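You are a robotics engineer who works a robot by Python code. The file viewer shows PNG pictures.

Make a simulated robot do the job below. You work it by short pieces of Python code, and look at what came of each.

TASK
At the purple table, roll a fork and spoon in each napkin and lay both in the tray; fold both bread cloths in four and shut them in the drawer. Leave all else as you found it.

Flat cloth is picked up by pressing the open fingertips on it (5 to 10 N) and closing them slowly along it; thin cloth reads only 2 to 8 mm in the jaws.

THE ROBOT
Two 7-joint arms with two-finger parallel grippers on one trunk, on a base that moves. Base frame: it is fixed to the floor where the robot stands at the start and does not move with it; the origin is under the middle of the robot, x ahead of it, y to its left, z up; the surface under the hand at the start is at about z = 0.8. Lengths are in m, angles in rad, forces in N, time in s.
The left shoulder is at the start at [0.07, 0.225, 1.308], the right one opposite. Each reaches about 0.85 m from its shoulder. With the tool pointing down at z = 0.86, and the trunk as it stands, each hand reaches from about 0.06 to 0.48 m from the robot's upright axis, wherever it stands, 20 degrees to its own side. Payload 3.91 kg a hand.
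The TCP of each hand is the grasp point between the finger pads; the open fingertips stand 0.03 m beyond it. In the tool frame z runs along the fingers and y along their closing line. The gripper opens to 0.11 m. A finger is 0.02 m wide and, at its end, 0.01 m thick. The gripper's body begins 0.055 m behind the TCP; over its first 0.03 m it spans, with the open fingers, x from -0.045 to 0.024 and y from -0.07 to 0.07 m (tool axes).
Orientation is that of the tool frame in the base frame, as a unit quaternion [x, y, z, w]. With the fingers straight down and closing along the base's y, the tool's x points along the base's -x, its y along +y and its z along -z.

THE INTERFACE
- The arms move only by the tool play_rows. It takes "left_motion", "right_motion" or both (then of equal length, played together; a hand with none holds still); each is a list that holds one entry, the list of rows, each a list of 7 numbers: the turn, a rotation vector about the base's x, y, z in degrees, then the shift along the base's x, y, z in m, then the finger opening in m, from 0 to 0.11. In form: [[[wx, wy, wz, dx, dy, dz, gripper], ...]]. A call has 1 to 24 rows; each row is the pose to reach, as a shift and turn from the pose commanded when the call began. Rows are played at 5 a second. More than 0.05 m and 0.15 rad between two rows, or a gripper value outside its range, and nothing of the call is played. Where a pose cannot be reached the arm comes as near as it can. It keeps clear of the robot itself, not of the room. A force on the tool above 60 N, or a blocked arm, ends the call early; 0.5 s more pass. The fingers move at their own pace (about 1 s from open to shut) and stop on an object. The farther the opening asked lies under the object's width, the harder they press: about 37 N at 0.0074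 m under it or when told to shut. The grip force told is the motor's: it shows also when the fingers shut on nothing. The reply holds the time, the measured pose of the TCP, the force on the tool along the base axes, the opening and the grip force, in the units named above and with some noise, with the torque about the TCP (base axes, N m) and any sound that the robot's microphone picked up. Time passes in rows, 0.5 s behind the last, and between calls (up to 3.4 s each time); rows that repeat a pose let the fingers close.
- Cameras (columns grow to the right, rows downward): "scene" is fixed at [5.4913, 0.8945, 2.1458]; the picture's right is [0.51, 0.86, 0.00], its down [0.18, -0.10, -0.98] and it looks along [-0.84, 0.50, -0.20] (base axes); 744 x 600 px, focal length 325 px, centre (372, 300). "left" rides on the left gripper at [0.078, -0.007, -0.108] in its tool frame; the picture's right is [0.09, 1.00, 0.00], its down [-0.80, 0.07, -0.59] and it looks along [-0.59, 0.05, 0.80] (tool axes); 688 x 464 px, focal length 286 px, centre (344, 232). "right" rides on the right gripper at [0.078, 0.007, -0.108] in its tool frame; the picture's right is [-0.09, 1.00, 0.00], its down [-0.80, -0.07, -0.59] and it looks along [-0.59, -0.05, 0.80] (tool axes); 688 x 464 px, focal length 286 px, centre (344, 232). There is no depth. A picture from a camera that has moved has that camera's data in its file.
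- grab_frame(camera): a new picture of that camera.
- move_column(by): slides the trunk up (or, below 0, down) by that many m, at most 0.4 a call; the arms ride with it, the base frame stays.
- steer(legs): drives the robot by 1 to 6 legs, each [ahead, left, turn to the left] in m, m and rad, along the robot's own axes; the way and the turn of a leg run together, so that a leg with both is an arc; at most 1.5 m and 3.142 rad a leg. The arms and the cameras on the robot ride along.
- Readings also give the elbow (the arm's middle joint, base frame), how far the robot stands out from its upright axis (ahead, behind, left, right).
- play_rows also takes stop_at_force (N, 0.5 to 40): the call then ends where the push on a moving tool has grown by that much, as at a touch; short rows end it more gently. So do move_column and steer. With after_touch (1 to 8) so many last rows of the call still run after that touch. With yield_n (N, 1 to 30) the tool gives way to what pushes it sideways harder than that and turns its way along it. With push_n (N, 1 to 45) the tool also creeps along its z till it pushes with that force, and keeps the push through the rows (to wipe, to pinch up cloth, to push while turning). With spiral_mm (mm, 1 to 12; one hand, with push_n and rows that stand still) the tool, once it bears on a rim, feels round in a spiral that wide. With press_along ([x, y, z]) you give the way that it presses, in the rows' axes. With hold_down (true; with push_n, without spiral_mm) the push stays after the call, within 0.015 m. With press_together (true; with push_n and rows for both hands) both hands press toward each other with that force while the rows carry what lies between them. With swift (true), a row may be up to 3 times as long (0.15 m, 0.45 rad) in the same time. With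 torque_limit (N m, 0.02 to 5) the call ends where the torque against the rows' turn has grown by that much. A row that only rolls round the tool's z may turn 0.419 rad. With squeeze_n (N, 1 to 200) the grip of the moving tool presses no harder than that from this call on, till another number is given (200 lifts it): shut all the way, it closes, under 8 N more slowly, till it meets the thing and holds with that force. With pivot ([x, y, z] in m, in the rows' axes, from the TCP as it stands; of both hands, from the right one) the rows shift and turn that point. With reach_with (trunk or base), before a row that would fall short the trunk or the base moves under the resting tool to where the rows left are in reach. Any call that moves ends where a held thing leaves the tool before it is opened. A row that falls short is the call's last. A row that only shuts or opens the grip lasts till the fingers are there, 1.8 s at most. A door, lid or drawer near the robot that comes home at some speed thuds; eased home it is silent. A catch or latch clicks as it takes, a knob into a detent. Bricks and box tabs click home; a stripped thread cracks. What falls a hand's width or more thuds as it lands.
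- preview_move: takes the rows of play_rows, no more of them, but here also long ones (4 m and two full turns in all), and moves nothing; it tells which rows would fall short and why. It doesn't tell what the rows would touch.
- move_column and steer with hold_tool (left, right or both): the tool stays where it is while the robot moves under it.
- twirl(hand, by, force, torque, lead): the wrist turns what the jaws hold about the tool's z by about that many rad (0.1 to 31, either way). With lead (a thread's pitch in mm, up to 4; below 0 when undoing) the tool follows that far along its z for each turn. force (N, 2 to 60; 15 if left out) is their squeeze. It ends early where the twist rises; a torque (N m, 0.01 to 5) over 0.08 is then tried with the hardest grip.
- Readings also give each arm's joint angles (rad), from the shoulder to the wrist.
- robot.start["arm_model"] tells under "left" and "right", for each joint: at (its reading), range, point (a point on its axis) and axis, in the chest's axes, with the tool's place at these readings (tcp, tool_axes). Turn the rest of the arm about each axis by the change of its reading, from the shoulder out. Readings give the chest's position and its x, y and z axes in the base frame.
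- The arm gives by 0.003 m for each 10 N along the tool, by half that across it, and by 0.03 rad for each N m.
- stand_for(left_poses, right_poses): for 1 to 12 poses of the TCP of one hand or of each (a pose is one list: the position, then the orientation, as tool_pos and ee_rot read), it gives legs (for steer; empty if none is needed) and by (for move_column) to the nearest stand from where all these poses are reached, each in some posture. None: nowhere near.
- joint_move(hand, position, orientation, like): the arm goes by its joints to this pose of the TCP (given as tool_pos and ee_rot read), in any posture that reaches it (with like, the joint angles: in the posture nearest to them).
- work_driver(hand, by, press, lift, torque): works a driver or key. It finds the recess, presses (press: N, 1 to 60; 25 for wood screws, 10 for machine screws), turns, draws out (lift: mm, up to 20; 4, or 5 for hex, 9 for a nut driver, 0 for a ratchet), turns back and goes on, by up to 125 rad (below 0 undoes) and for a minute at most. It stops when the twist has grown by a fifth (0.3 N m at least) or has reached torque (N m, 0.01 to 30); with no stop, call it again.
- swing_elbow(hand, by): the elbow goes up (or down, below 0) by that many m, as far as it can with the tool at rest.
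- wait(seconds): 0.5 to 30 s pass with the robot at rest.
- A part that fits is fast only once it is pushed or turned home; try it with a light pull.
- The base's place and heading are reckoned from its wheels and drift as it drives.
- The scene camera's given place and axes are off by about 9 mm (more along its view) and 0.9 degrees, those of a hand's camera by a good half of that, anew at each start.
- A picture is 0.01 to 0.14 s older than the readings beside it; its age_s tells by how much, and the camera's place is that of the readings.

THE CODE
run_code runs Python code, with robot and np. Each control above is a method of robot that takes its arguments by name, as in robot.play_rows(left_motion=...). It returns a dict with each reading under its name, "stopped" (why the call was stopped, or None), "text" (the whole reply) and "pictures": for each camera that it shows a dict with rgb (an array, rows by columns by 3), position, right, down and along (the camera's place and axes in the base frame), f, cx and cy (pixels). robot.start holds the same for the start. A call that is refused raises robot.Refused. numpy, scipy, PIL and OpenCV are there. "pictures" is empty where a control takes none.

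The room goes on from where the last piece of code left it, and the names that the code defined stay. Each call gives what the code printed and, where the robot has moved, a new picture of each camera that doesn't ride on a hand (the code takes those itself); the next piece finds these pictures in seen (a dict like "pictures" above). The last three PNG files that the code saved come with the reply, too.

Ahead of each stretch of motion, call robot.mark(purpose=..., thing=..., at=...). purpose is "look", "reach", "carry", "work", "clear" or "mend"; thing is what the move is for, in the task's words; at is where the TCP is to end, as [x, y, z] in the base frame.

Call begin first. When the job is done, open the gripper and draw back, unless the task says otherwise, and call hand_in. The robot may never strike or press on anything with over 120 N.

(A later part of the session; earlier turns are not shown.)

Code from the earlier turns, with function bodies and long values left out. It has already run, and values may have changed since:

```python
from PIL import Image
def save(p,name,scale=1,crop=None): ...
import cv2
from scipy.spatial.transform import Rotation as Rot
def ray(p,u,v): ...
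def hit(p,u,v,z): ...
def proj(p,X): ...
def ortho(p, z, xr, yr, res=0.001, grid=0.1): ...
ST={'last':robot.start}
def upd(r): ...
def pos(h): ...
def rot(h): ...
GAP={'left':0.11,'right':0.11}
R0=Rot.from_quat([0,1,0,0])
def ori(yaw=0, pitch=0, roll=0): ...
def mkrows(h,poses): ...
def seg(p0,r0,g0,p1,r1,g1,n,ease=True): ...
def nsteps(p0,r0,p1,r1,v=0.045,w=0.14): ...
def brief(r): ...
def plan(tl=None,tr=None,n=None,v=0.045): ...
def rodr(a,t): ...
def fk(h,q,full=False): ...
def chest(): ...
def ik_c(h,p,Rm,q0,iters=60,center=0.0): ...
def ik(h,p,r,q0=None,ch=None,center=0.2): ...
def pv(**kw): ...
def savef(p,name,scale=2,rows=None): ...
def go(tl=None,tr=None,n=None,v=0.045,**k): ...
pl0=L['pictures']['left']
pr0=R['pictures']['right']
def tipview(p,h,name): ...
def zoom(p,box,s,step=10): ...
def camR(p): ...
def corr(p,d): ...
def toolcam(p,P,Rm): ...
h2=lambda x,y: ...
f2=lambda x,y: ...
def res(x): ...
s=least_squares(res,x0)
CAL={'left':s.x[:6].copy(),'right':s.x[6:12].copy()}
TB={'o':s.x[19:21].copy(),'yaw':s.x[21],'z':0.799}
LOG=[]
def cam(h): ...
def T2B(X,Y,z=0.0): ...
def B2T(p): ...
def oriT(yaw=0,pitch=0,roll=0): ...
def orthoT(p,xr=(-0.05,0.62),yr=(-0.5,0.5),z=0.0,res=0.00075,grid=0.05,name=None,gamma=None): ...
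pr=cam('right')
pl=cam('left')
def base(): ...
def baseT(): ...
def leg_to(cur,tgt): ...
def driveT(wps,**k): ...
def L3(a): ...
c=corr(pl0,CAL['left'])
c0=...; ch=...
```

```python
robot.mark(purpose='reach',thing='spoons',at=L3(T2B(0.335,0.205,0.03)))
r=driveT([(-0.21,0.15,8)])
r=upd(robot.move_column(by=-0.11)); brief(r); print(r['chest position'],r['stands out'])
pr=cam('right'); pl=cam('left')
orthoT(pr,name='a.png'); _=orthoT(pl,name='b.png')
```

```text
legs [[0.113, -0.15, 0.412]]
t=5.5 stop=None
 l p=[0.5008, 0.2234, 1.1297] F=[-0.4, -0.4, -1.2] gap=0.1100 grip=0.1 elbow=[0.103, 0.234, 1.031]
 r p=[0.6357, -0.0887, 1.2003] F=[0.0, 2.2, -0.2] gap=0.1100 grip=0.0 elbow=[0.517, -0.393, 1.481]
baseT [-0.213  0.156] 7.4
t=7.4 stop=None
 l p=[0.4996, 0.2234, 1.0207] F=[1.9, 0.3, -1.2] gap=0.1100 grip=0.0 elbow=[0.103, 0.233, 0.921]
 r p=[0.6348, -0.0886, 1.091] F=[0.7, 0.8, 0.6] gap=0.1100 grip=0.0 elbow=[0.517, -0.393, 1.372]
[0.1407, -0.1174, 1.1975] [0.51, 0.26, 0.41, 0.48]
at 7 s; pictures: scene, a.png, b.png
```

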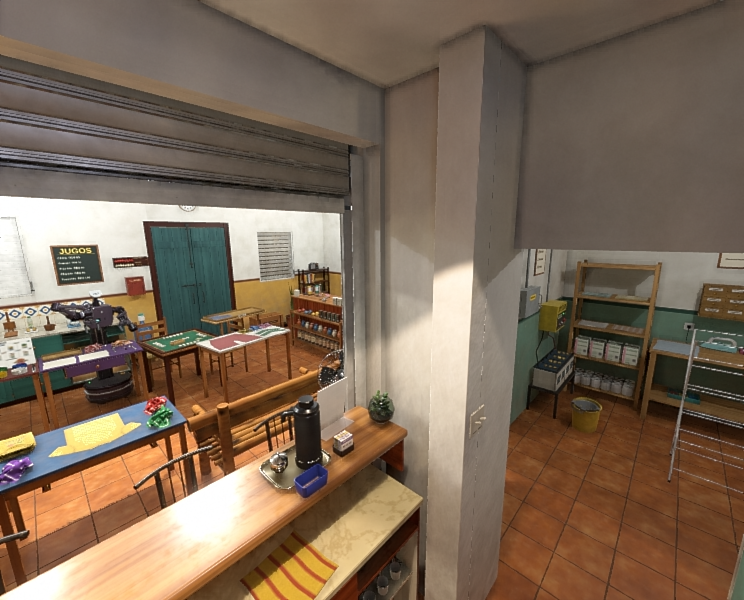

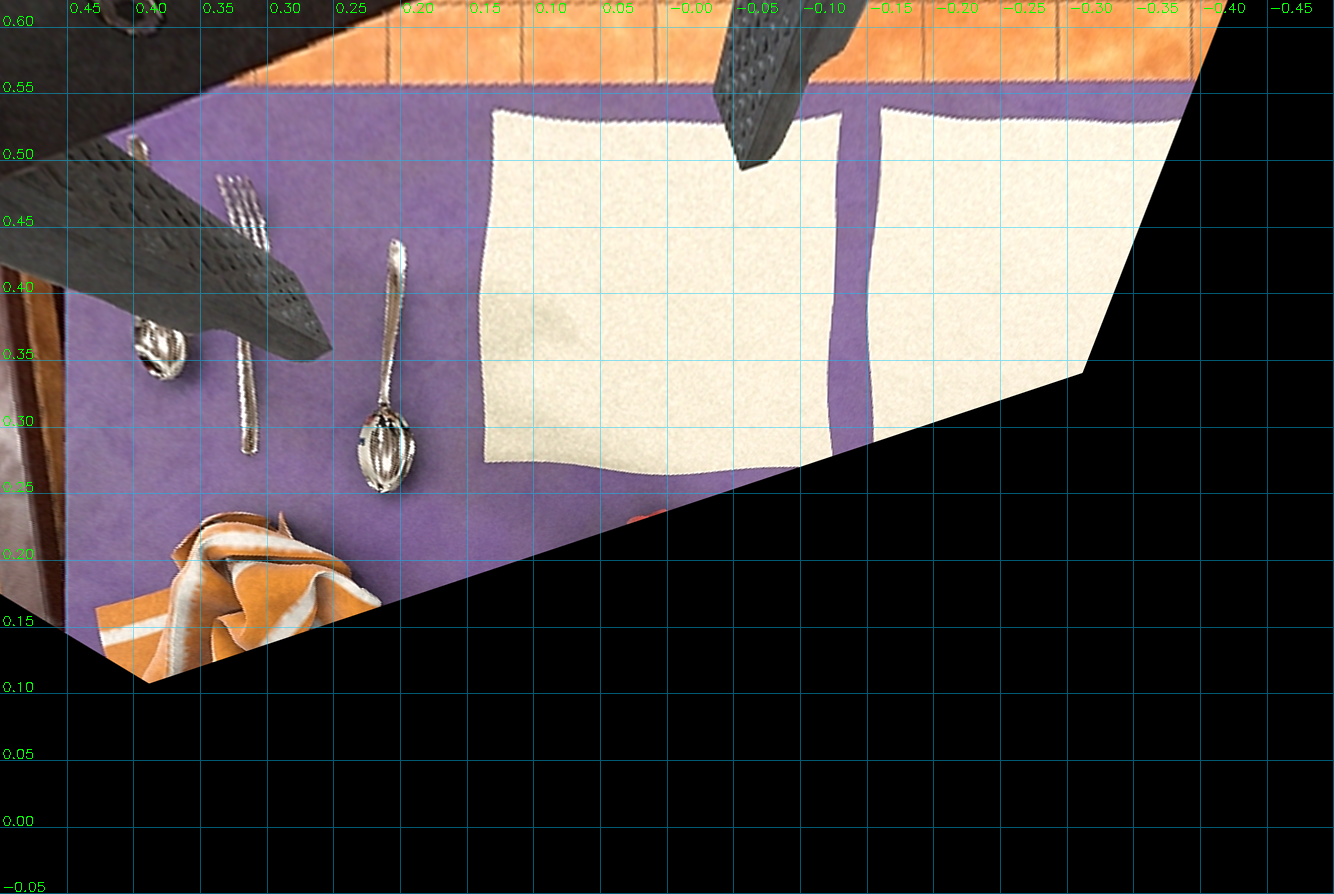

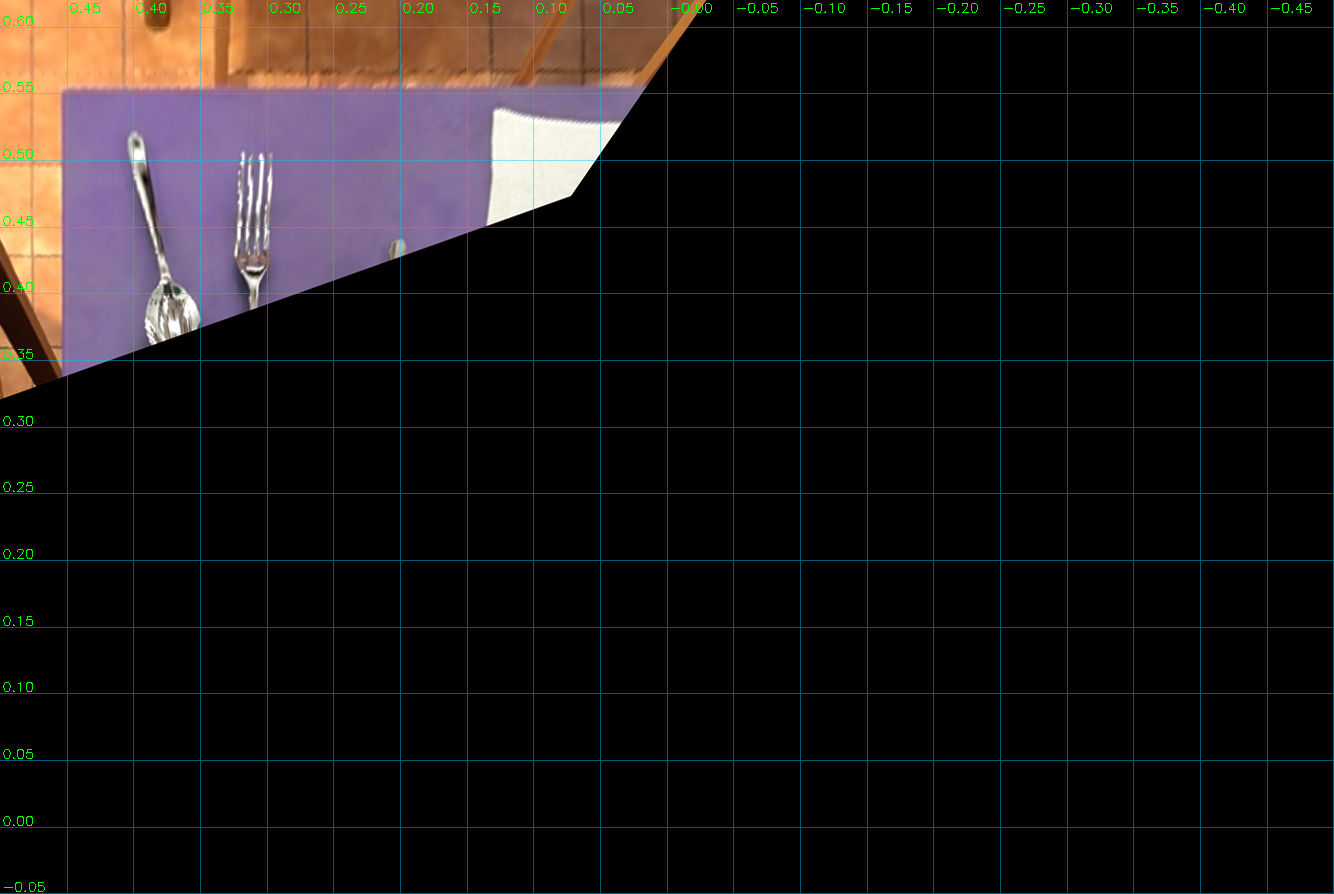

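```python
def W(X,Y,z,yaw=0,pitch=0,roll=0,g=None):
    # z = height of the fingertips' middle over the table; the waypoint is the TCP
    r=oriT(yaw,pitch,roll); return (T2B(X,Y,z)-r.apply([0,0,0.03]),r,g)
def tipT(h): return B2T(pos(h)+rot(h).apply([0,0,0.03]))
def traj(wl=None,wr=None,v=0.04,w=0.135,ns=None,ease=True):
    Wp={h:x for h,x in (('left',wl),('right',wr)) if x}
    K=max(len(x) for x in Wp.values()); S={}
    for h,x in Wp.items():
        x=list(x)+[x[-1]]*(K-len(x)); cur=[(pos(h),rot(h),GAP[h])]
        for p,r,g in x: cur.append((np.array(p),r,cur[-1][2] if g is None else g))
        S[h]=cur
    dur=[]
    for k in range(K):
        d=max(max(np.linalg.norm(S[h][k+1][0]-S[h][k][0])/v,(S[h][k+1][1]*S[h][k][1].inv()).magnitude()/w) for h in S)
        dur.append(max(d,0.5) if ns is None or ns[k] is None else max(d,ns[k]))
    cum=np.r_[0,np.cumsum(dur)]; Tt=cum[-1]
    n=int(np.ceil(Tt-1e-6))+(1 if ease and Tt>2 else 0)
    st=np.ones(n)
    if ease and Tt>2: st[0]=st[-1]=0.5
    ts=np.cumsum(st)/st.sum()*Tt
    out={h:[] for h in S}
    for t in ts:
        k=min(K-1,int(np.searchsorted(cum,t-1e-9)-1)); k=max(k,0); a=min(1,(t-cum[k])/dur[k])
        for h in S:
            (p0,r0,g0),(p1,r1,g1)=S[h][k],S[h][k+1]
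            out[h].append((p0+(p1-p0)*a,Rot.from_rotvec((r1*r0.inv()).as_rotvec()*a)*r0,g0+(g1-g0)*a))
    return out
def unwrap_rows(rows):
    R_=np.array(rows[0]); prev=np.zeros(3)
    for i in range(len(R_)):
        v=R_[i,:3]; m=np.linalg.norm(v)
        if m>90:
            alt=v*(m-360)/m
            if np.linalg.norm(alt-prev)<np.linalg.norm(v-prev): R_[i,:3]=alt
        prev=R_[i,:3]
    return [R_.tolist()]
def state(r=None):
    r=r or ST['last']; s='t=%.1f stop=%s'%(r.get('clock',0),r.get('stopped'))
    for h in ('left','right'):
        e=(Rot.from_euler('z',-TB['yaw'])*rot(h)*R0.inv()).as_euler('ZYX',degrees=True)
        s+='\n %s tip=%s ypr=%s F=%s gap=%.4f grip=%.1f q=%s'%(h[0],np.round(tipT(h),4).tolist(),np.round(e*[1,-1,1],1).tolist(),r[h+'_force'],r[h+'_finger_gap'],r[h+'_grip_force'],np.round(r[h+'_joint angles'],2).tolist())
    print(s)
    ex=[l for l in r['text'].split('\n') if not l.startswith(('clock','left_','right_','left joints','right joints','trunk','robot x','stands','chest','at '))]
    if ex: print(' note:',ex)
def prev(wl=None,wr=None,**k):
    tr=traj(wl,wr,**k); n=len(next(iter(tr.values()))); idx=np.unique(np.round(np.linspace(0,n-1,min(n,24))).astype(int))
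    r=robot.preview_move(**{h+'_motion':unwrap_rows(mkrows(h,[x[i] for i in idx])) for h,x in tr.items()})
    t=r['text'].split('\nat ')[0]; return n,t
def play(tr,**k):
    n=len(next(iter(tr.values()))); m=int(np.ceil(n/24)); cuts=np.round(np.linspace(0,n,m+1)).astype(int)
    for a,b in zip(cuts[:-1],cuts[1:]):
        r=upd(robot.play_rows(**{h+'_motion':unwrap_rows(mkrows(h,x[a:b])) for h,x in tr.items()},**k))
        for h,x in tr.items(): GAP[h]=x[b-1][2]
        if r['stopped']: break
    return r
def mv(wl=None,wr=None,v=0.04,w=0.135,ns=None,ease=True,check=True,quiet=False,**k):
    if check:
        n,t=prev(wl,wr,v=v,w=w,ns=ns,ease=ease)
        if 'every row is in reach' not in t: print('NOT PLAYED:',t); raise RuntimeError('reach')
    r=play(traj(wl,wr,v,w,ns,ease),**k)
    if not quiet or r['stopped']: state(r)
    return r
def mark(p,t,w): robot.mark(purpose=p,thing=t,at=L3(w[0]))
state()
wl=[W(0.37,0.39,0.14,9,20),W(0.425,0.383,0.05,9,0,0,0.04)]
wr=[W(0.32,0.09,0.17,95,0),W(0.343,0.209,0.06,177,0,0,0.04)]
print(prev(wl,wr))
```

```text
t=7.4 stop=None
 l tip=[0.2513, 0.3884, 0.2017] ypr=[12.6, 48.1, -0.1] F=[1.9, 0.3, -1.2] gap=0.1100 grip=0.0 q=[0.07, 0.4, -0.31, 2.45, -0.07, -1.63, 0.63]
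 r tip=[0.2781, 0.0482, 0.2623] ypr=[23.4, 8.1, -0.1] F=[0.7, 0.8, 0.6] gap=0.1100 grip=0.0 q=[2.41, 0.69, -2.1, 1.94, -1.3, 0.48, 2.48]
(21, "left hand would fall short: row 7, 8, 9, 10, 11, 12, 13, 14, 15, 16, 17, 18, 19, 20, 21 (row 7: the arm would meet the robot's body; short by 0.008 m and 0.035 rad; another posture of the arm reaches the last pose; with reach_with the robot looks for a place from which the rows are in reach)")
at 7 s; pictures: scene
```

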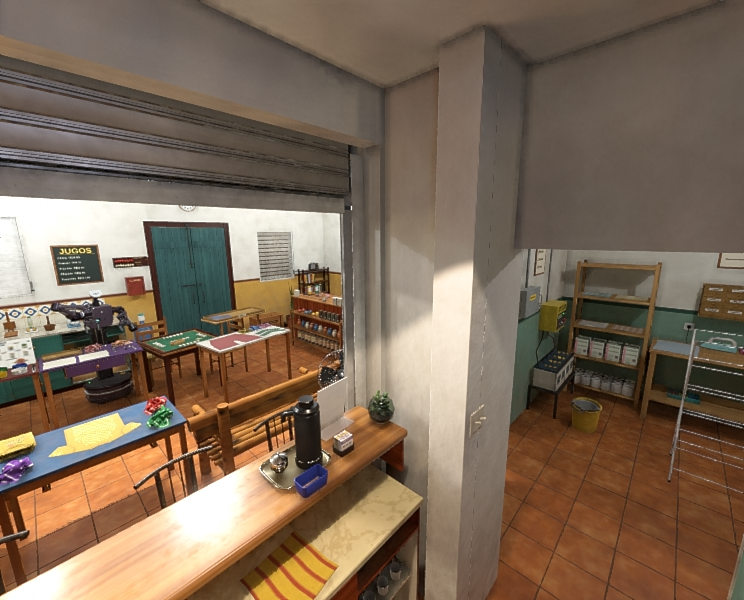

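```python
print(prev(wl,None))
print(prev([W(0.40,0.39,0.11,9,28),W(0.425,0.383,0.05,9,0,0,0.04)],None))
print(prev([W(0.425,0.383,0.05,9,15,0,0.04),W(0.425,0.383,0.005,9,0,0,0.04)],None))
print(prev([W(0.425,0.383,0.05,9,15,0,0.04),W(0.425,0.383,0.005,9,10,0,0.04)],None))
print(prev(None,wr+[W(0.343,0.209,0.0,177,0,0,0.04)]))
```

```text
(8, "left hand would fall short: row 4, 5, 6, 7, 8 (row 4: the arm would meet the robot's body; short by 0.034 m and 0.122 rad; another posture of the arm reaches the last pose; with reach_with the robot looks for a place from which the rows are in reach)")
(10, 'every row is in reach')
(9, 'every row is in reach')
(9, 'every row is in reach')
(23, 'every row is in reach')
at 7 s; pictures: scene
```

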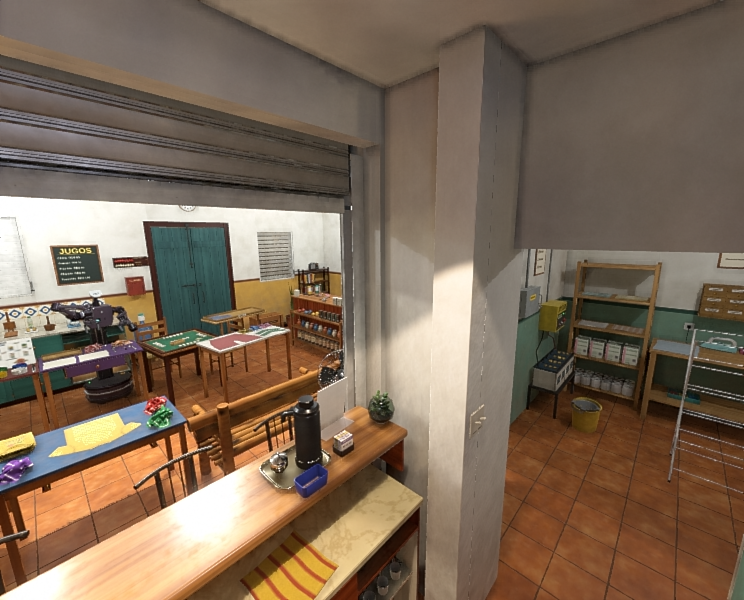

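```python
wl=[W(0.40,0.39,0.11,9,28),W(0.425,0.383,0.05,9,0,0,0.04)]
mark('reach','spoons',wl[-1])
r=mv(wl,wr)
pr=cam('right'); pl=cam('left')
a=orthoT(pl,(0.3,0.56),(0.28,0.46),z=0.008,res=0.0003,grid=0.02); b=orthoT(pr,(0.22,0.48),(0.12,0.30),z=0.008,res=0.0003,grid=0.02)
Image.fromarray(np.hstack([a,b])).save('a.png'); savef(pl,'l.png',2,300); savef(pr,'r.png',2,300)
```

```text
t=12.2 stop=stopped in row 19 (left hand): the arm was blocked (arm near the robot's body); the commanded pose is now the measured one
 l tip=[0.4181, 0.3854, 0.0648] ypr=[9.0, 7.3, -0.1] F=[0.1, -1.2, 0.7] gap=0.0496 grip=0.1 q=[0.72, -0.1, -0.03, 1.18, -0.31, -1.78, 0.41]
 r tip=[0.3361, 0.1771, 0.0902] ypr=[154.8, 0.1, 0.2] F=[1.3, 1.5, 1.6] gap=0.0500 grip=0.0 q=[1.95, 0.11, -2.23, 1.37, -1.03, 0.49, 0.26]
 note: ['stops so far: 1', "stopped in row 19 (left hand): the arm was blocked (arm near the robot's body); the commanded pose is now the measured one"]
at 12 s; pictures: scene, a.png, l.png, r.png
```

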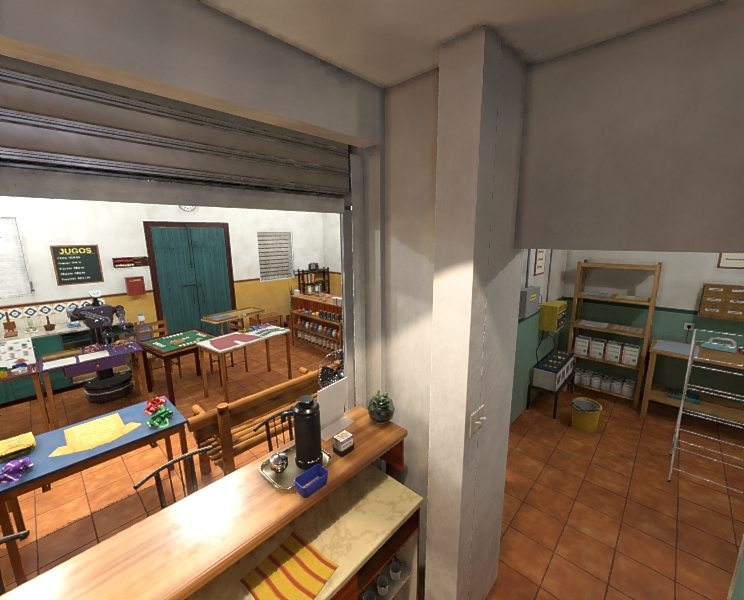

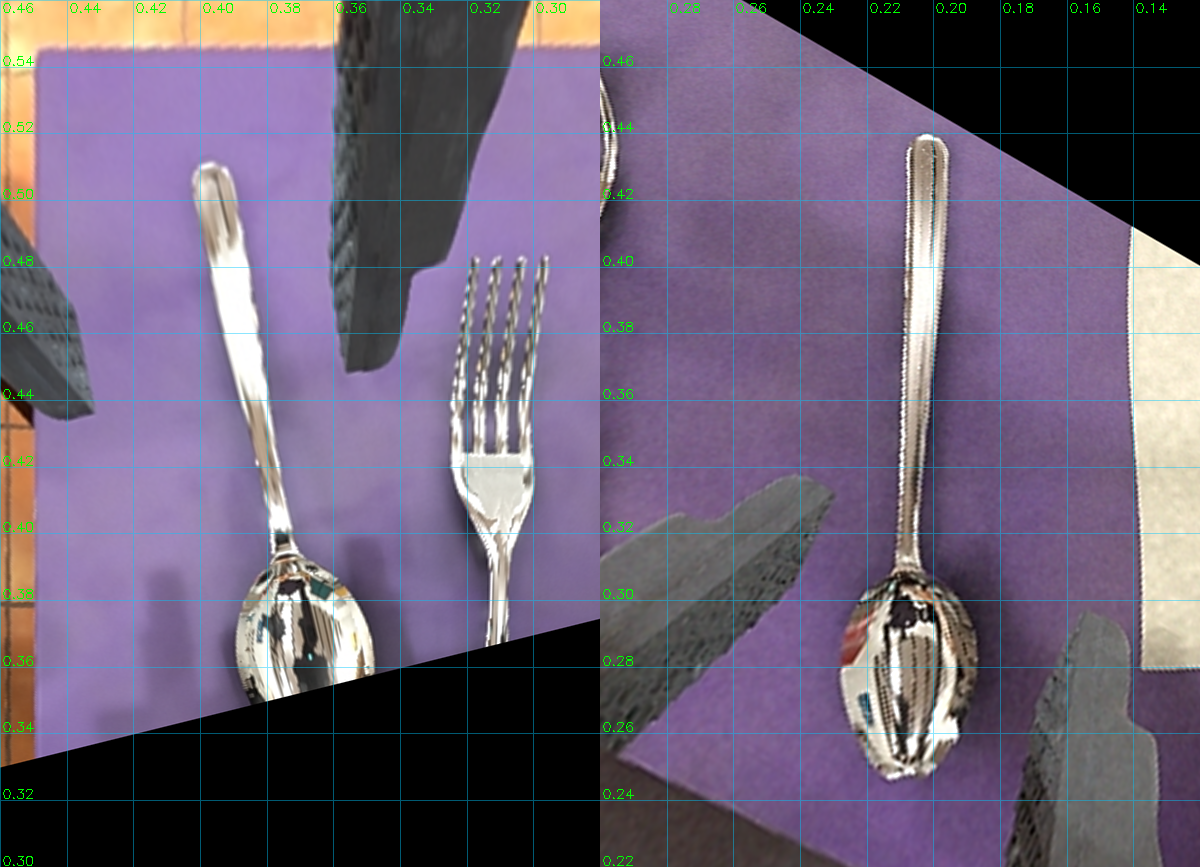

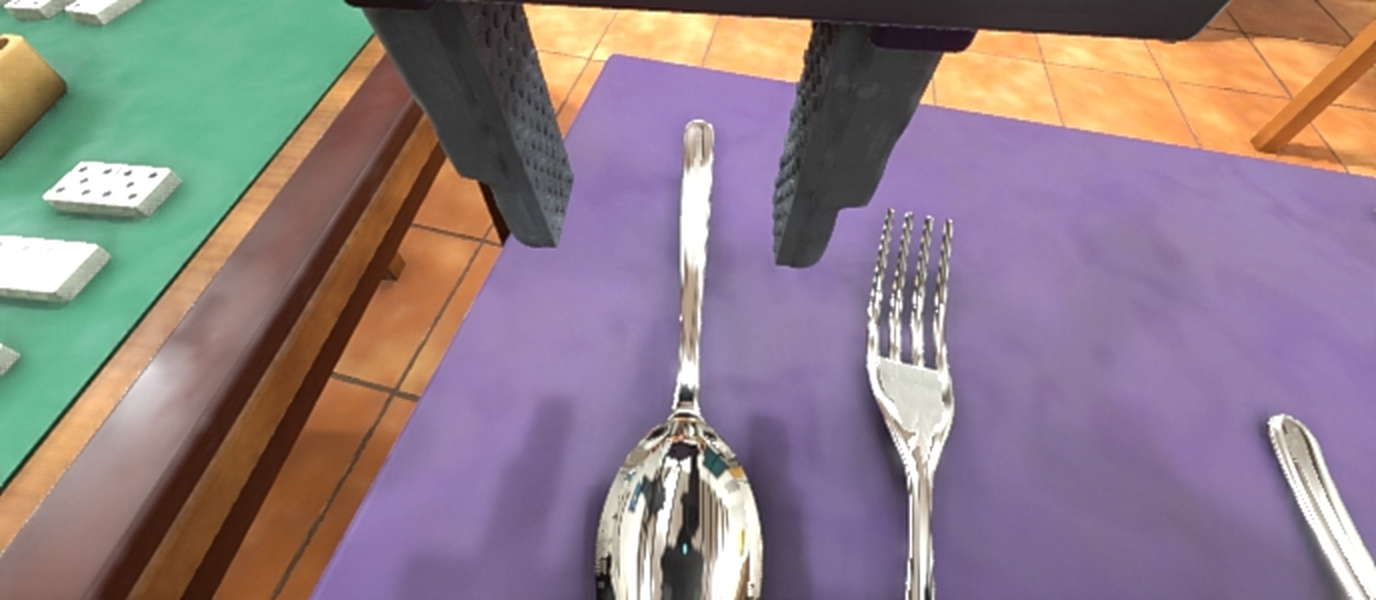

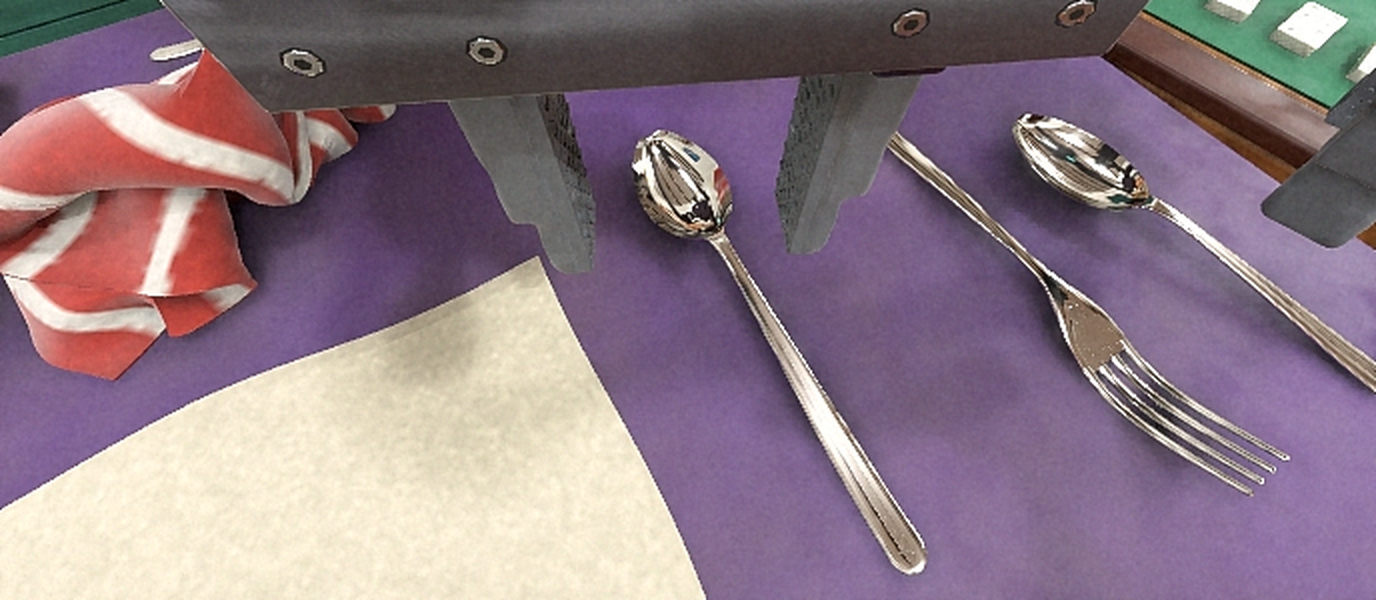

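```python
GAP['left']=0.05; GAP['right']=0.05
w=W(0.421,0.381,0.012,10,9,0,0.035)
mark('reach','spoon',w)
mv([w],None)
r=mv([W(0.421,0.381,-0.006,10,9,0)],None,v=0.003,ease=False,stop_at_force=6)
```

```text
t=13.9 stop=None
 l tip=[0.4222, 0.3812, 0.0127] ypr=[10.0, 9.2, 0.1] F=[0.0, 0.9, -0.3] gap=0.0346 grip=0.0 q=[0.67, -0.06, -0.1, 1.12, -0.29, -1.63, 0.45]
 r tip=[0.337, 0.1773, 0.0895] ypr=[154.8, 0.1, 0.2] F=[2.5, 0.4, -0.9] gap=0.0500 grip=0.0 q=[1.95, 0.11, -2.23, 1.36, -1.03, 0.49, 0.26]
 note: ['stops so far: 1']
t=15.8 stop=stopped in row 7 (left hand): the force on the tool changed by as much as was asked; the commanded pose now lies on the row's line, as far along as the tool got
 l tip=[0.4215, 0.381, 0.0023] ypr=[10.0, 9.0, -0.1] F=[2.2, -1.6, 0.8] gap=0.0346 grip=0.0 q=[0.66, -0.06, -0.1, 1.1, -0.28, -1.6, 0.45]
 r tip=[0.3369, 0.1772, 0.0894] ypr=[154.8, 0.1, 0.2] F=[0.5, 2.0, -1.0] gap=0.0500 grip=0.0 q=[1.95, 0.11, -2.24, 1.36, -1.03, 0.49, 0.26]
 note: ['stops so far: 1', "stopped in row 7 (left hand): the force on the tool changed by as much as was asked; the commanded pose now lies on the row's line, as far along as the tool got"]
at 16 s; pictures: scene
```

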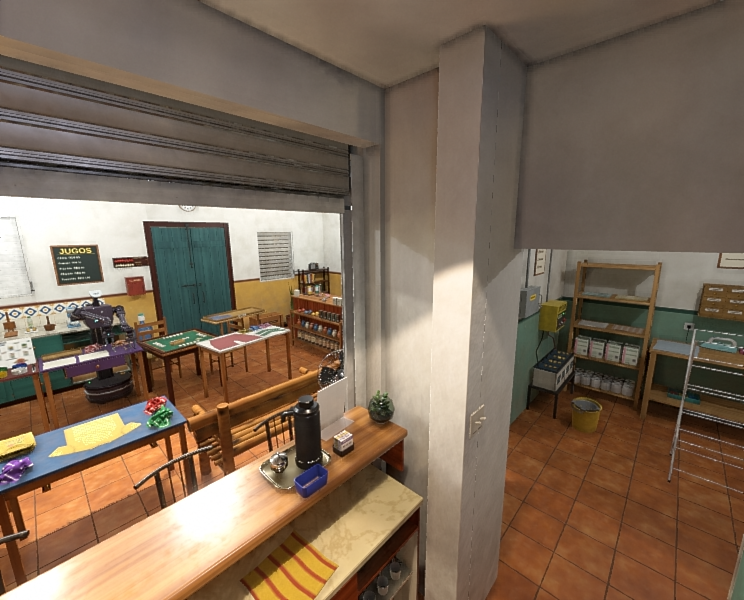

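```python
TB['z']=0.7995
def hold(h,g,dz=0.0,n=1):
    return [(pos(h)+[0,0,dz],rot(h),g)]*n
def grip(gl=None,gr=None,dz=0.0,n=1,**k):
    tr={}
    if gl is not None: tr['left']=hold('left',gl,dz,n)
    if gr is not None: tr['right']=hold('right',gr,dz,n)
    r=play(tr,**k); state(r); return r
r=grip(gl=0.0,dz=0.0015,n=5,squeeze_n=25)
pl=cam('left'); savef(pl,'l.png',2,300)
```

```text
t=17.2 stop=None
 l tip=[0.4215, 0.3807, 0.0028] ypr=[10.0, 8.7, -0.1] F=[1.8, -0.3, 0.0] gap=0.0065 grip=21.0 q=[0.66, -0.06, -0.1, 1.1, -0.28, -1.61, 0.44]
 r tip=[0.337, 0.1773, 0.089] ypr=[154.8, 0.1, 0.2] F=[0.5, 2.1, -1.0] gap=0.0500 grip=0.1 q=[1.95, 0.11, -2.23, 1.36, -1.03, 0.49, 0.26]
 note: ['stops so far: 1']
at 17 s; pictures: scene, l.png
```

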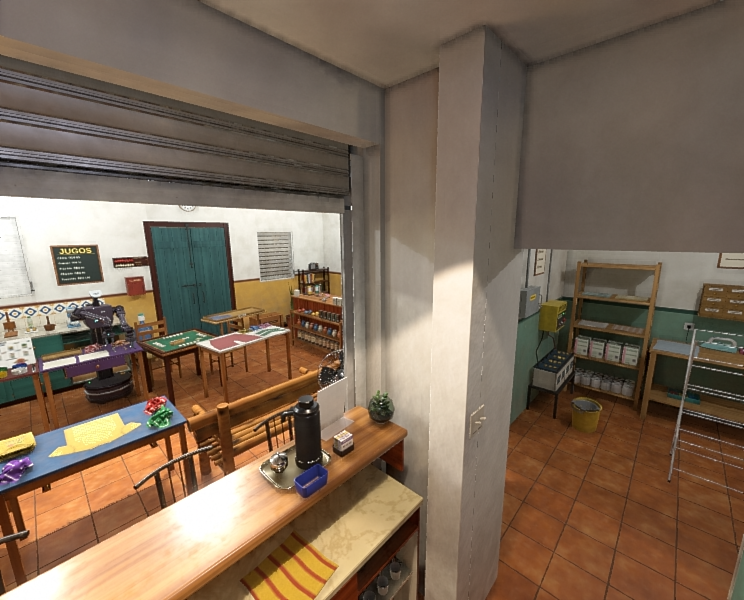

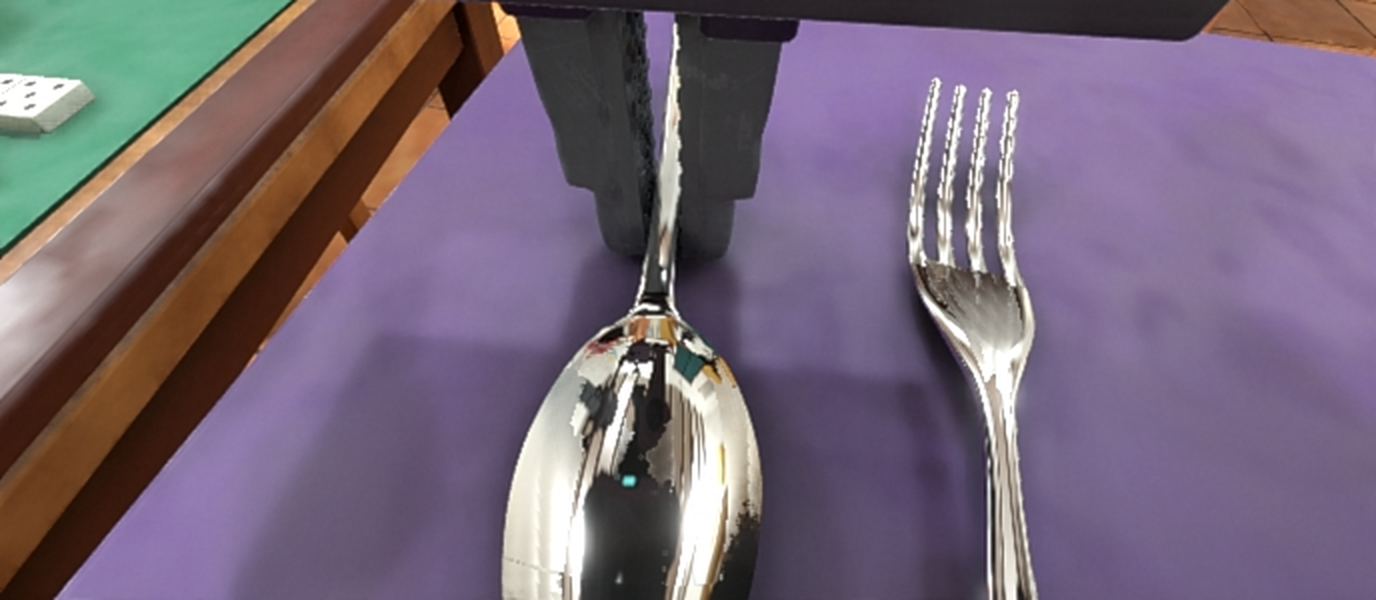

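```python
wl=[W(0.415,0.39,0.035,5,9),W(0.385,0.41,0.06,-35,9)]
wr=[W(0.345,0.206,0.045,177.4,0,0,0.04),W(0.345,0.206,0.010,177.4,0,0,0.035)]
mark('reach','spoon',wr[-1])
r=mv(wl,wr)
if not r['stopped']:
    r=mv(None,[W(0.345,0.206,-0.006,177.4)],v=0.003,ease=False,stop_at_force=6)
    r=grip(gr=0.0,dz=0.0015,n=5,squeeze_n=25)
pr=cam('right'); savef(pr,'r.png',2,300); pl=cam('left'); savef(pl,'l.png',2,300)
```

```text
NOT PLAYED: left hand would fall short: row 7, 8, 9, 10 (row 7: the arm would meet the robot's body; short by 0.008 m and 0.122 rad; another posture of the arm reaches the last pose; with reach_with the robot looks for a place from which the rows are in reach)
Traceback (most recent call last):
  File "code19", line 5, in <module>
    r=mv(wl,wr)
  File "code14", line 60, in mv
    if 'every row is in reach' not in t: print('NOT PLAYED:',t); raise RuntimeError('reach')
                                                                 ^^^^^^^^^^^^^^^^^^^^^^^^^^^
RuntimeError: reach
at 17 s; pictures: scene
```

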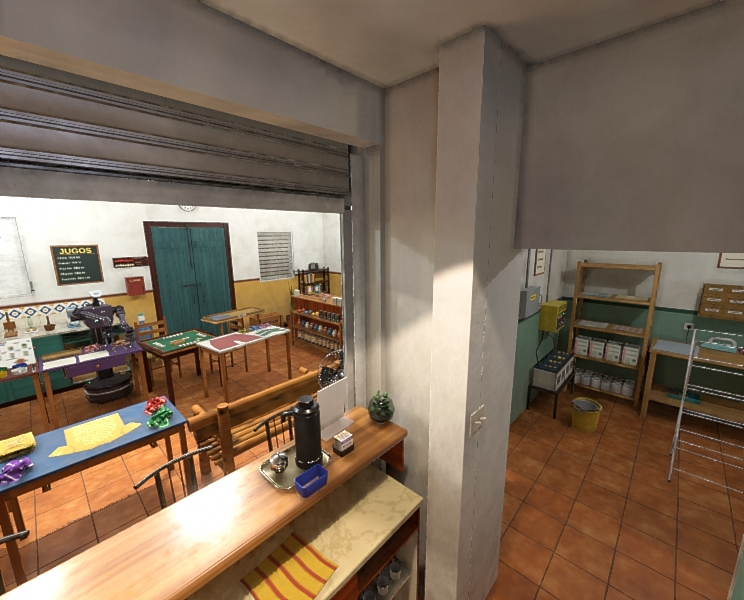

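```python
wl=[W(0.421,0.385,0.018,10,9),W(0.42,0.395,0.03,10,9)]
mark('reach','spoon',wr[-1])
r=mv(wl,wr)
if not r['stopped']:
    r=mv(None,[W(0.345,0.206,-0.006,177.4)],v=0.003,ease=False,stop_at_force=6)
    r=grip(gr=0.0,dz=0.0015,n=5,squeeze_n=25)
pr=cam('right'); savef(pr,'r.png',2,300)
```

```text
t=18.7 stop=None
 l tip=[0.4202, 0.3955, 0.0304] ypr=[10.0, 9.1, 0.1] F=[0.0, -1.4, -0.7] gap=0.0061 grip=23.2 q=[0.67, -0.06, -0.06, 1.16, -0.3, -1.68, 0.42]
 r tip=[0.3449, 0.2061, 0.0103] ypr=[177.7, 0.1, -0.2] F=[0.3, 0.8, 0.7] gap=0.0350 grip=0.0 q=[1.73, -0.0, -2.24, 1.15, -0.99, 0.41, -0.18]
 note: ['stops so far: 1']
t=20.3 stop=stopped in row 6 (right hand): the force on the tool changed by as much as was asked; the commanded pose now lies on the row's line, as far along as the tool got
 l tip=[0.4204, 0.3957, 0.0303] ypr=[10.0, 9.1, 0.1] F=[0.6, -1.8, 0.4] gap=0.0061 grip=23.0 q=[0.68, -0.06, -0.06, 1.16, -0.3, -1.68, 0.42]
 r tip=[0.3455, 0.2062, 0.0002] ypr=[177.1, -0.2, 0.1] F=[0.9, -0.4, 0.2] gap=0.0350 grip=0.0 q=[1.69, 0.0, -2.2, 1.12, -1.03, 0.36, -0.21]
 note: ['stops so far: 1', "stopped in row 6 (right hand): the force on the tool changed by as much as was asked; the commanded pose now lies on the row's line, as far along as the tool got"]
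t=21.7 stop=None
 l tip=[0.4202, 0.3955, 0.0301] ypr=[10.0, 9.0, 0.1] F=[0.6, -1.8, 0.4] gap=0.0061 grip=23.1 q=[0.67, -0.06, -0.06, 1.16, -0.3, -1.68, 0.42]
 r tip=[0.3455, 0.2062, 0.0018] ypr=[177.1, 0.0, 0.3] F=[2.0, -1.4, 0.2] gap=0.0067 grip=29.5 q=[1.69, -0.0, -2.2, 1.11, -1.04, 0.37, -0.21]
 note: ['stops so far: 1']
at 22 s; pictures: scene, r.png
```

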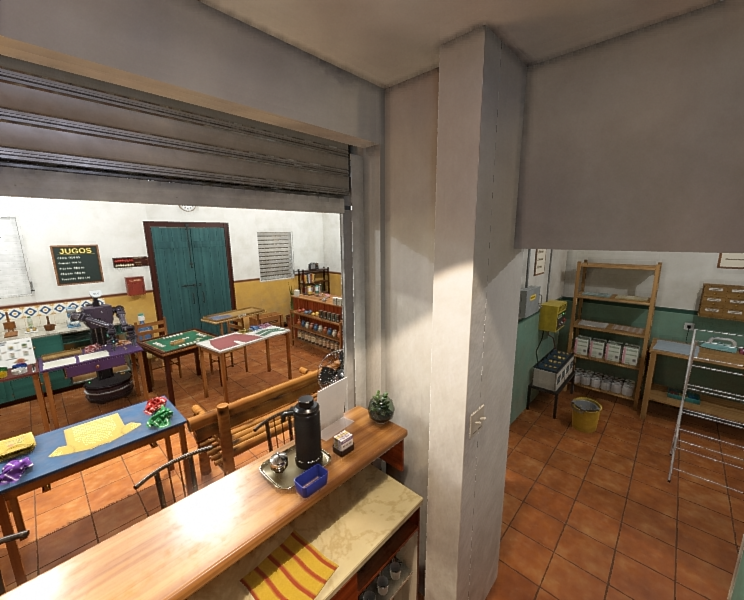

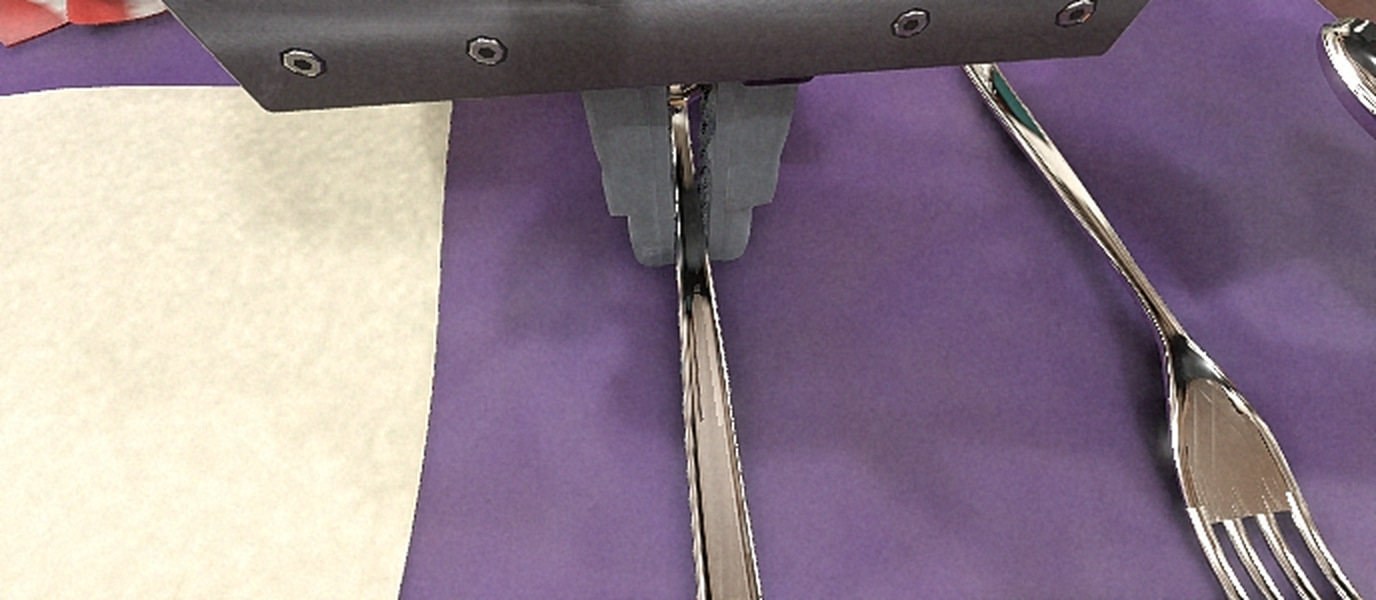

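```python
w=W(0.338,0.003,0.0,-90,9)
mark('carry','spoons',w)
r=mv(None,[W(0.345,0.20,0.035,175),W(0.34,0.02,0.06,100)])
print(ST['last']['left_elbow'])
r=upd(robot.swing_elbow(hand='left',by=0.27)); state(r); print(r['left_elbow'],r['right_elbow'])
```

```text
t=24.6 stop=None
 l tip=[0.4205, 0.3948, 0.0301] ypr=[10.1, 9.0, 0.2] F=[0.5, -1.5, 0.3] gap=0.0061 grip=23.4 q=[0.67, -0.06, -0.06, 1.16, -0.3, -1.68, 0.42]
 r tip=[0.3402, 0.0189, 0.0602] ypr=[100.1, 0.3, 0.0] F=[1.9, 0.6, -0.1] gap=0.0065 grip=29.1 q=[1.76, 0.64, -1.99, 1.54, -1.26, 0.16, 0.84]
 note: ['stops so far: 1']
[0.306, 0.179, 0.977]
t=27.2 stop=None
 l tip=[0.4213, 0.395, 0.0309] ypr=[10.0, 9.1, 0.1] F=[0.8, 0.5, -0.4] gap=0.0061 grip=22.5 q=[1.25, 0.26, -1.06, 0.75, -1.44, -0.58, 1.94]
 r tip=[0.3398, 0.0187, 0.0601] ypr=[100.3, 0.1, 0.1] F=[1.9, 0.5, -1.7] gap=0.0065 grip=29.2 q=[1.76, 0.64, -1.99, 1.54, -1.26, 0.16, 0.84]
 note: ['left hand out of reach, approached as far as the arm can: row 1', 'stops so far: 1']
[0.347, 0.284, 1.114] [0.584, -0.35, 1.237]
at 27 s; pictures: scene
```

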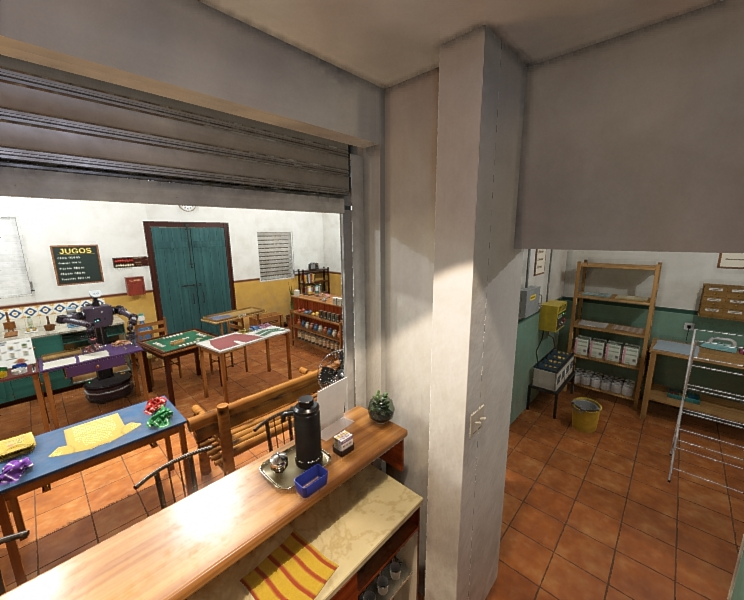

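```python
r=mv([W(0.33,0.35,0.06,-60,9)],None)
r=driveT([(-0.2,-0.02,0)])
print(r['left_elbow']); state()
pr=cam('right'); pl=cam('left')
orthoT(pr,name='a.png'); _=orthoT(pl,name='b.png')
```

```text
t=29.9 stop=None
 l tip=[0.3291, 0.3498, 0.0596] ypr=[-59.9, 9.0, -0.2] F=[1.7, -0.8, 0.0] gap=0.0061 grip=22.5 q=[1.52, 0.55, -1.65, 1.39, -1.31, 0.03, 1.24]
 r tip=[0.3393, 0.0189, 0.0596] ypr=[100.3, 0.1, 0.1] F=[-0.3, 0.0, -0.5] gap=0.0065 grip=29.1 q=[1.75, 0.64, -1.99, 1.54, -1.26, 0.15, 0.84]
 note: ['stops so far: 1']
legs [[0.002, -0.177, -0.129]]
t=31.9 stop=None
 l p=[0.6998, -0.0025, 0.889] F=[1.6, -0.1, -0.6] gap=0.0061 grip=23.0 elbow=[0.418, 0.163, 1.185]
 r p=[0.7636, -0.3314, 0.8892] F=[0.5, 1.6, -0.9] gap=0.0065 grip=29.3 elbow=[0.612, -0.564, 1.239]
baseT [-0.196 -0.021] 0.5
[0.418, 0.163, 1.185]
t=31.9 stop=None
 l tip=[0.362, 0.1073, 0.0599] ypr=[-67.0, 8.9, -0.2] F=[1.6, -0.1, -0.6] gap=0.0061 grip=23.0 q=[1.52, 0.55, -1.65, 1.39, -1.31, 0.02, 1.24]
 r tip=[0.3316, -0.2224, 0.0597] ypr=[93.1, -0.2, 0.1] F=[0.5, 1.6, -0.9] gap=0.0065 grip=29.3 q=[1.75, 0.63, -1.99, 1.53, -1.26, 0.15, 0.85]
 note: ['stops so far: 1']
at 32 s; pictures: scene, a.png, b.png
```

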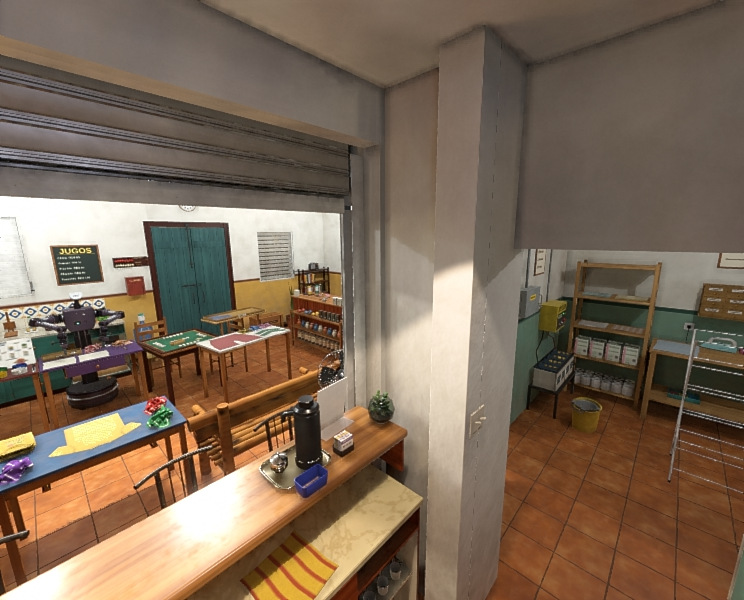

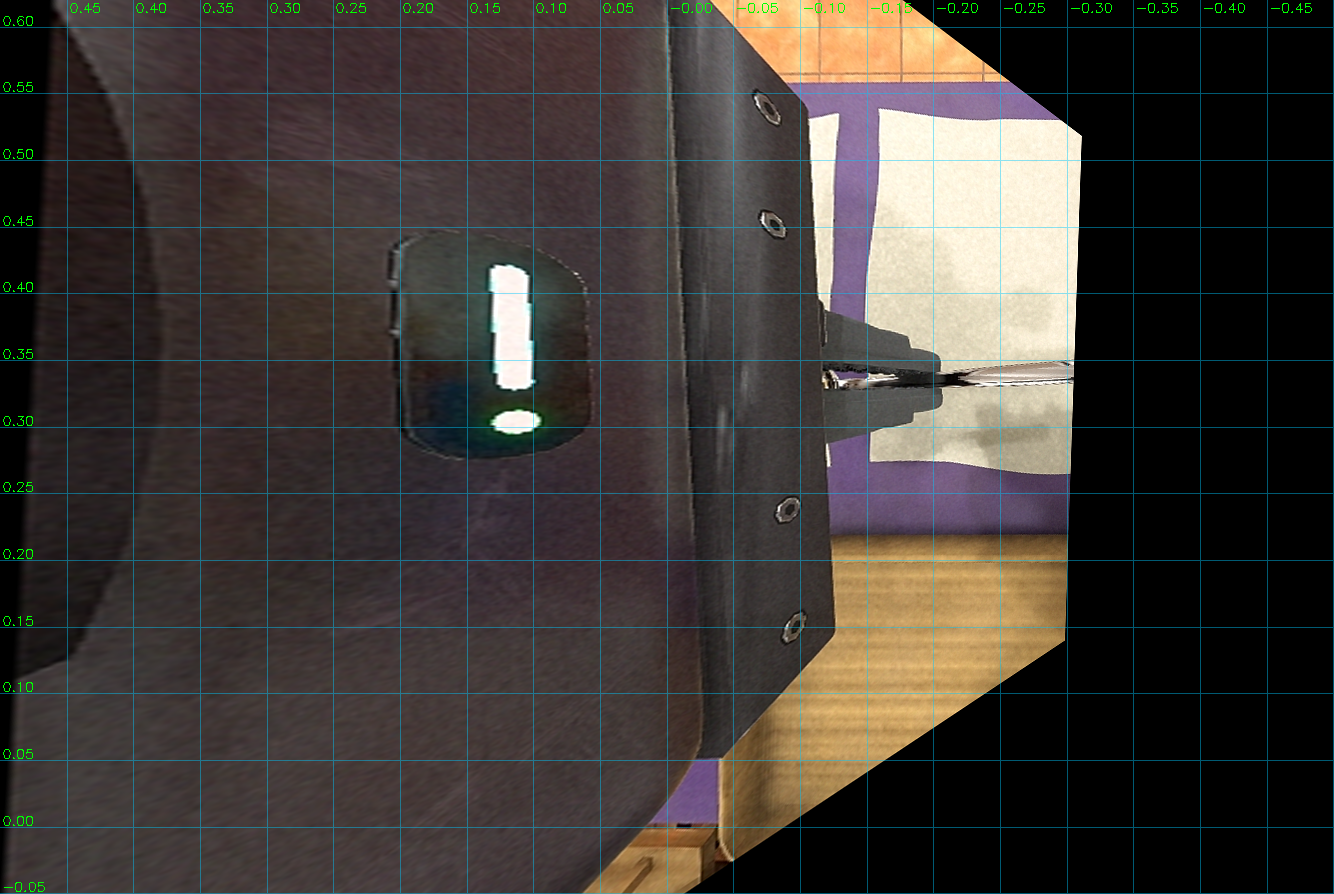

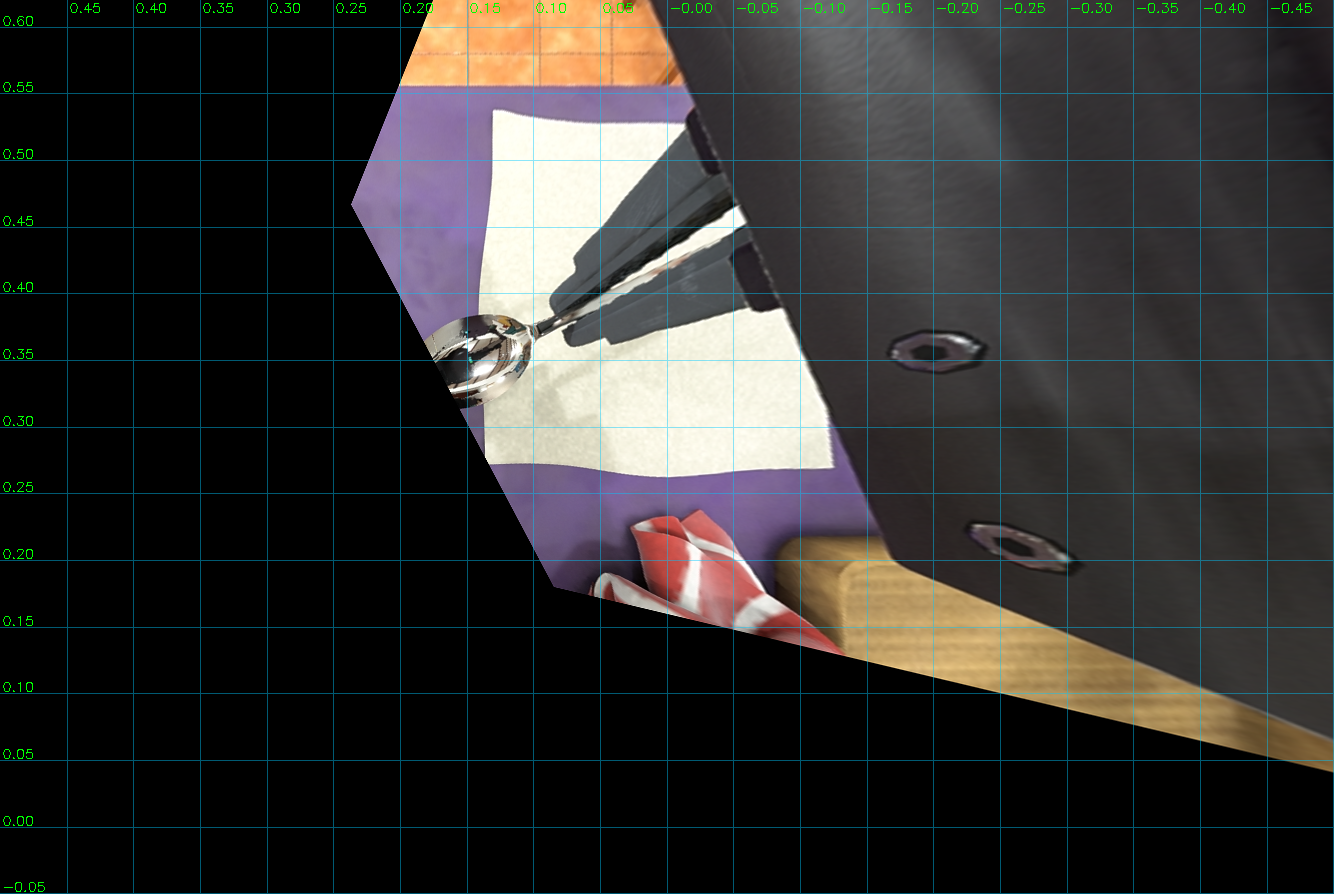

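```python
wl=[W(0.338,0.008,0.025,-90,9),W(0.338,0.006,0.0065,-90,9)]
wr=[W(0.338,-0.282,0.025,90),W(0.338,-0.284,0.006,90)]
mark('carry','spoons',wl[-1])
r=mv(wl,wr,ns=[None,3])
robot.mark(purpose='clear',thing='spoons',at=L3(pos('left')+[0,0,0.05]))
r=grip(0.025,0.025,n=1)
pr=cam('right'); savef(pr,'r.png',2,300); pl=cam('left'); savef(pl,'l.png',2,300)
```

```text
t=34.2 stop=None
 l tip=[0.3383, 0.0075, 0.0064] ypr=[-89.9, 9.2, 0.2] F=[1.8, 0.3, 0.1] gap=0.0061 grip=22.7 q=[1.48, 0.29, -1.77, 1.27, -1.19, 0.06, 0.99]
 r tip=[0.338, -0.2837, 0.0064] ypr=[90.1, 0.1, 0.1] F=[1.8, 1.6, 1.3] gap=0.0065 grip=29.2 q=[1.66, 0.72, -2.04, 1.44, -1.16, 0.12, 0.73]
 note: ['stops so far: 1']
t=35.0 stop=None
 l tip=[0.3381, 0.0069, 0.0067] ypr=[-89.9, 9.1, 0.1] F=[1.8, -0.4, -0.2] gap=0.0251 grip=0.0 q=[1.48, 0.28, -1.77, 1.27, -1.19, 0.06, 0.99]
 r tip=[0.3386, -0.2836, 0.0064] ypr=[90.2, 0.1, 0.1] F=[1.1, 0.3, 0.7] gap=0.0255 grip=0.0 q=[1.66, 0.72, -2.04, 1.43, -1.16, 0.12, 0.73]
 note: ['stops so far: 1']
at 35 s; pictures: scene, r.png, l.png
```

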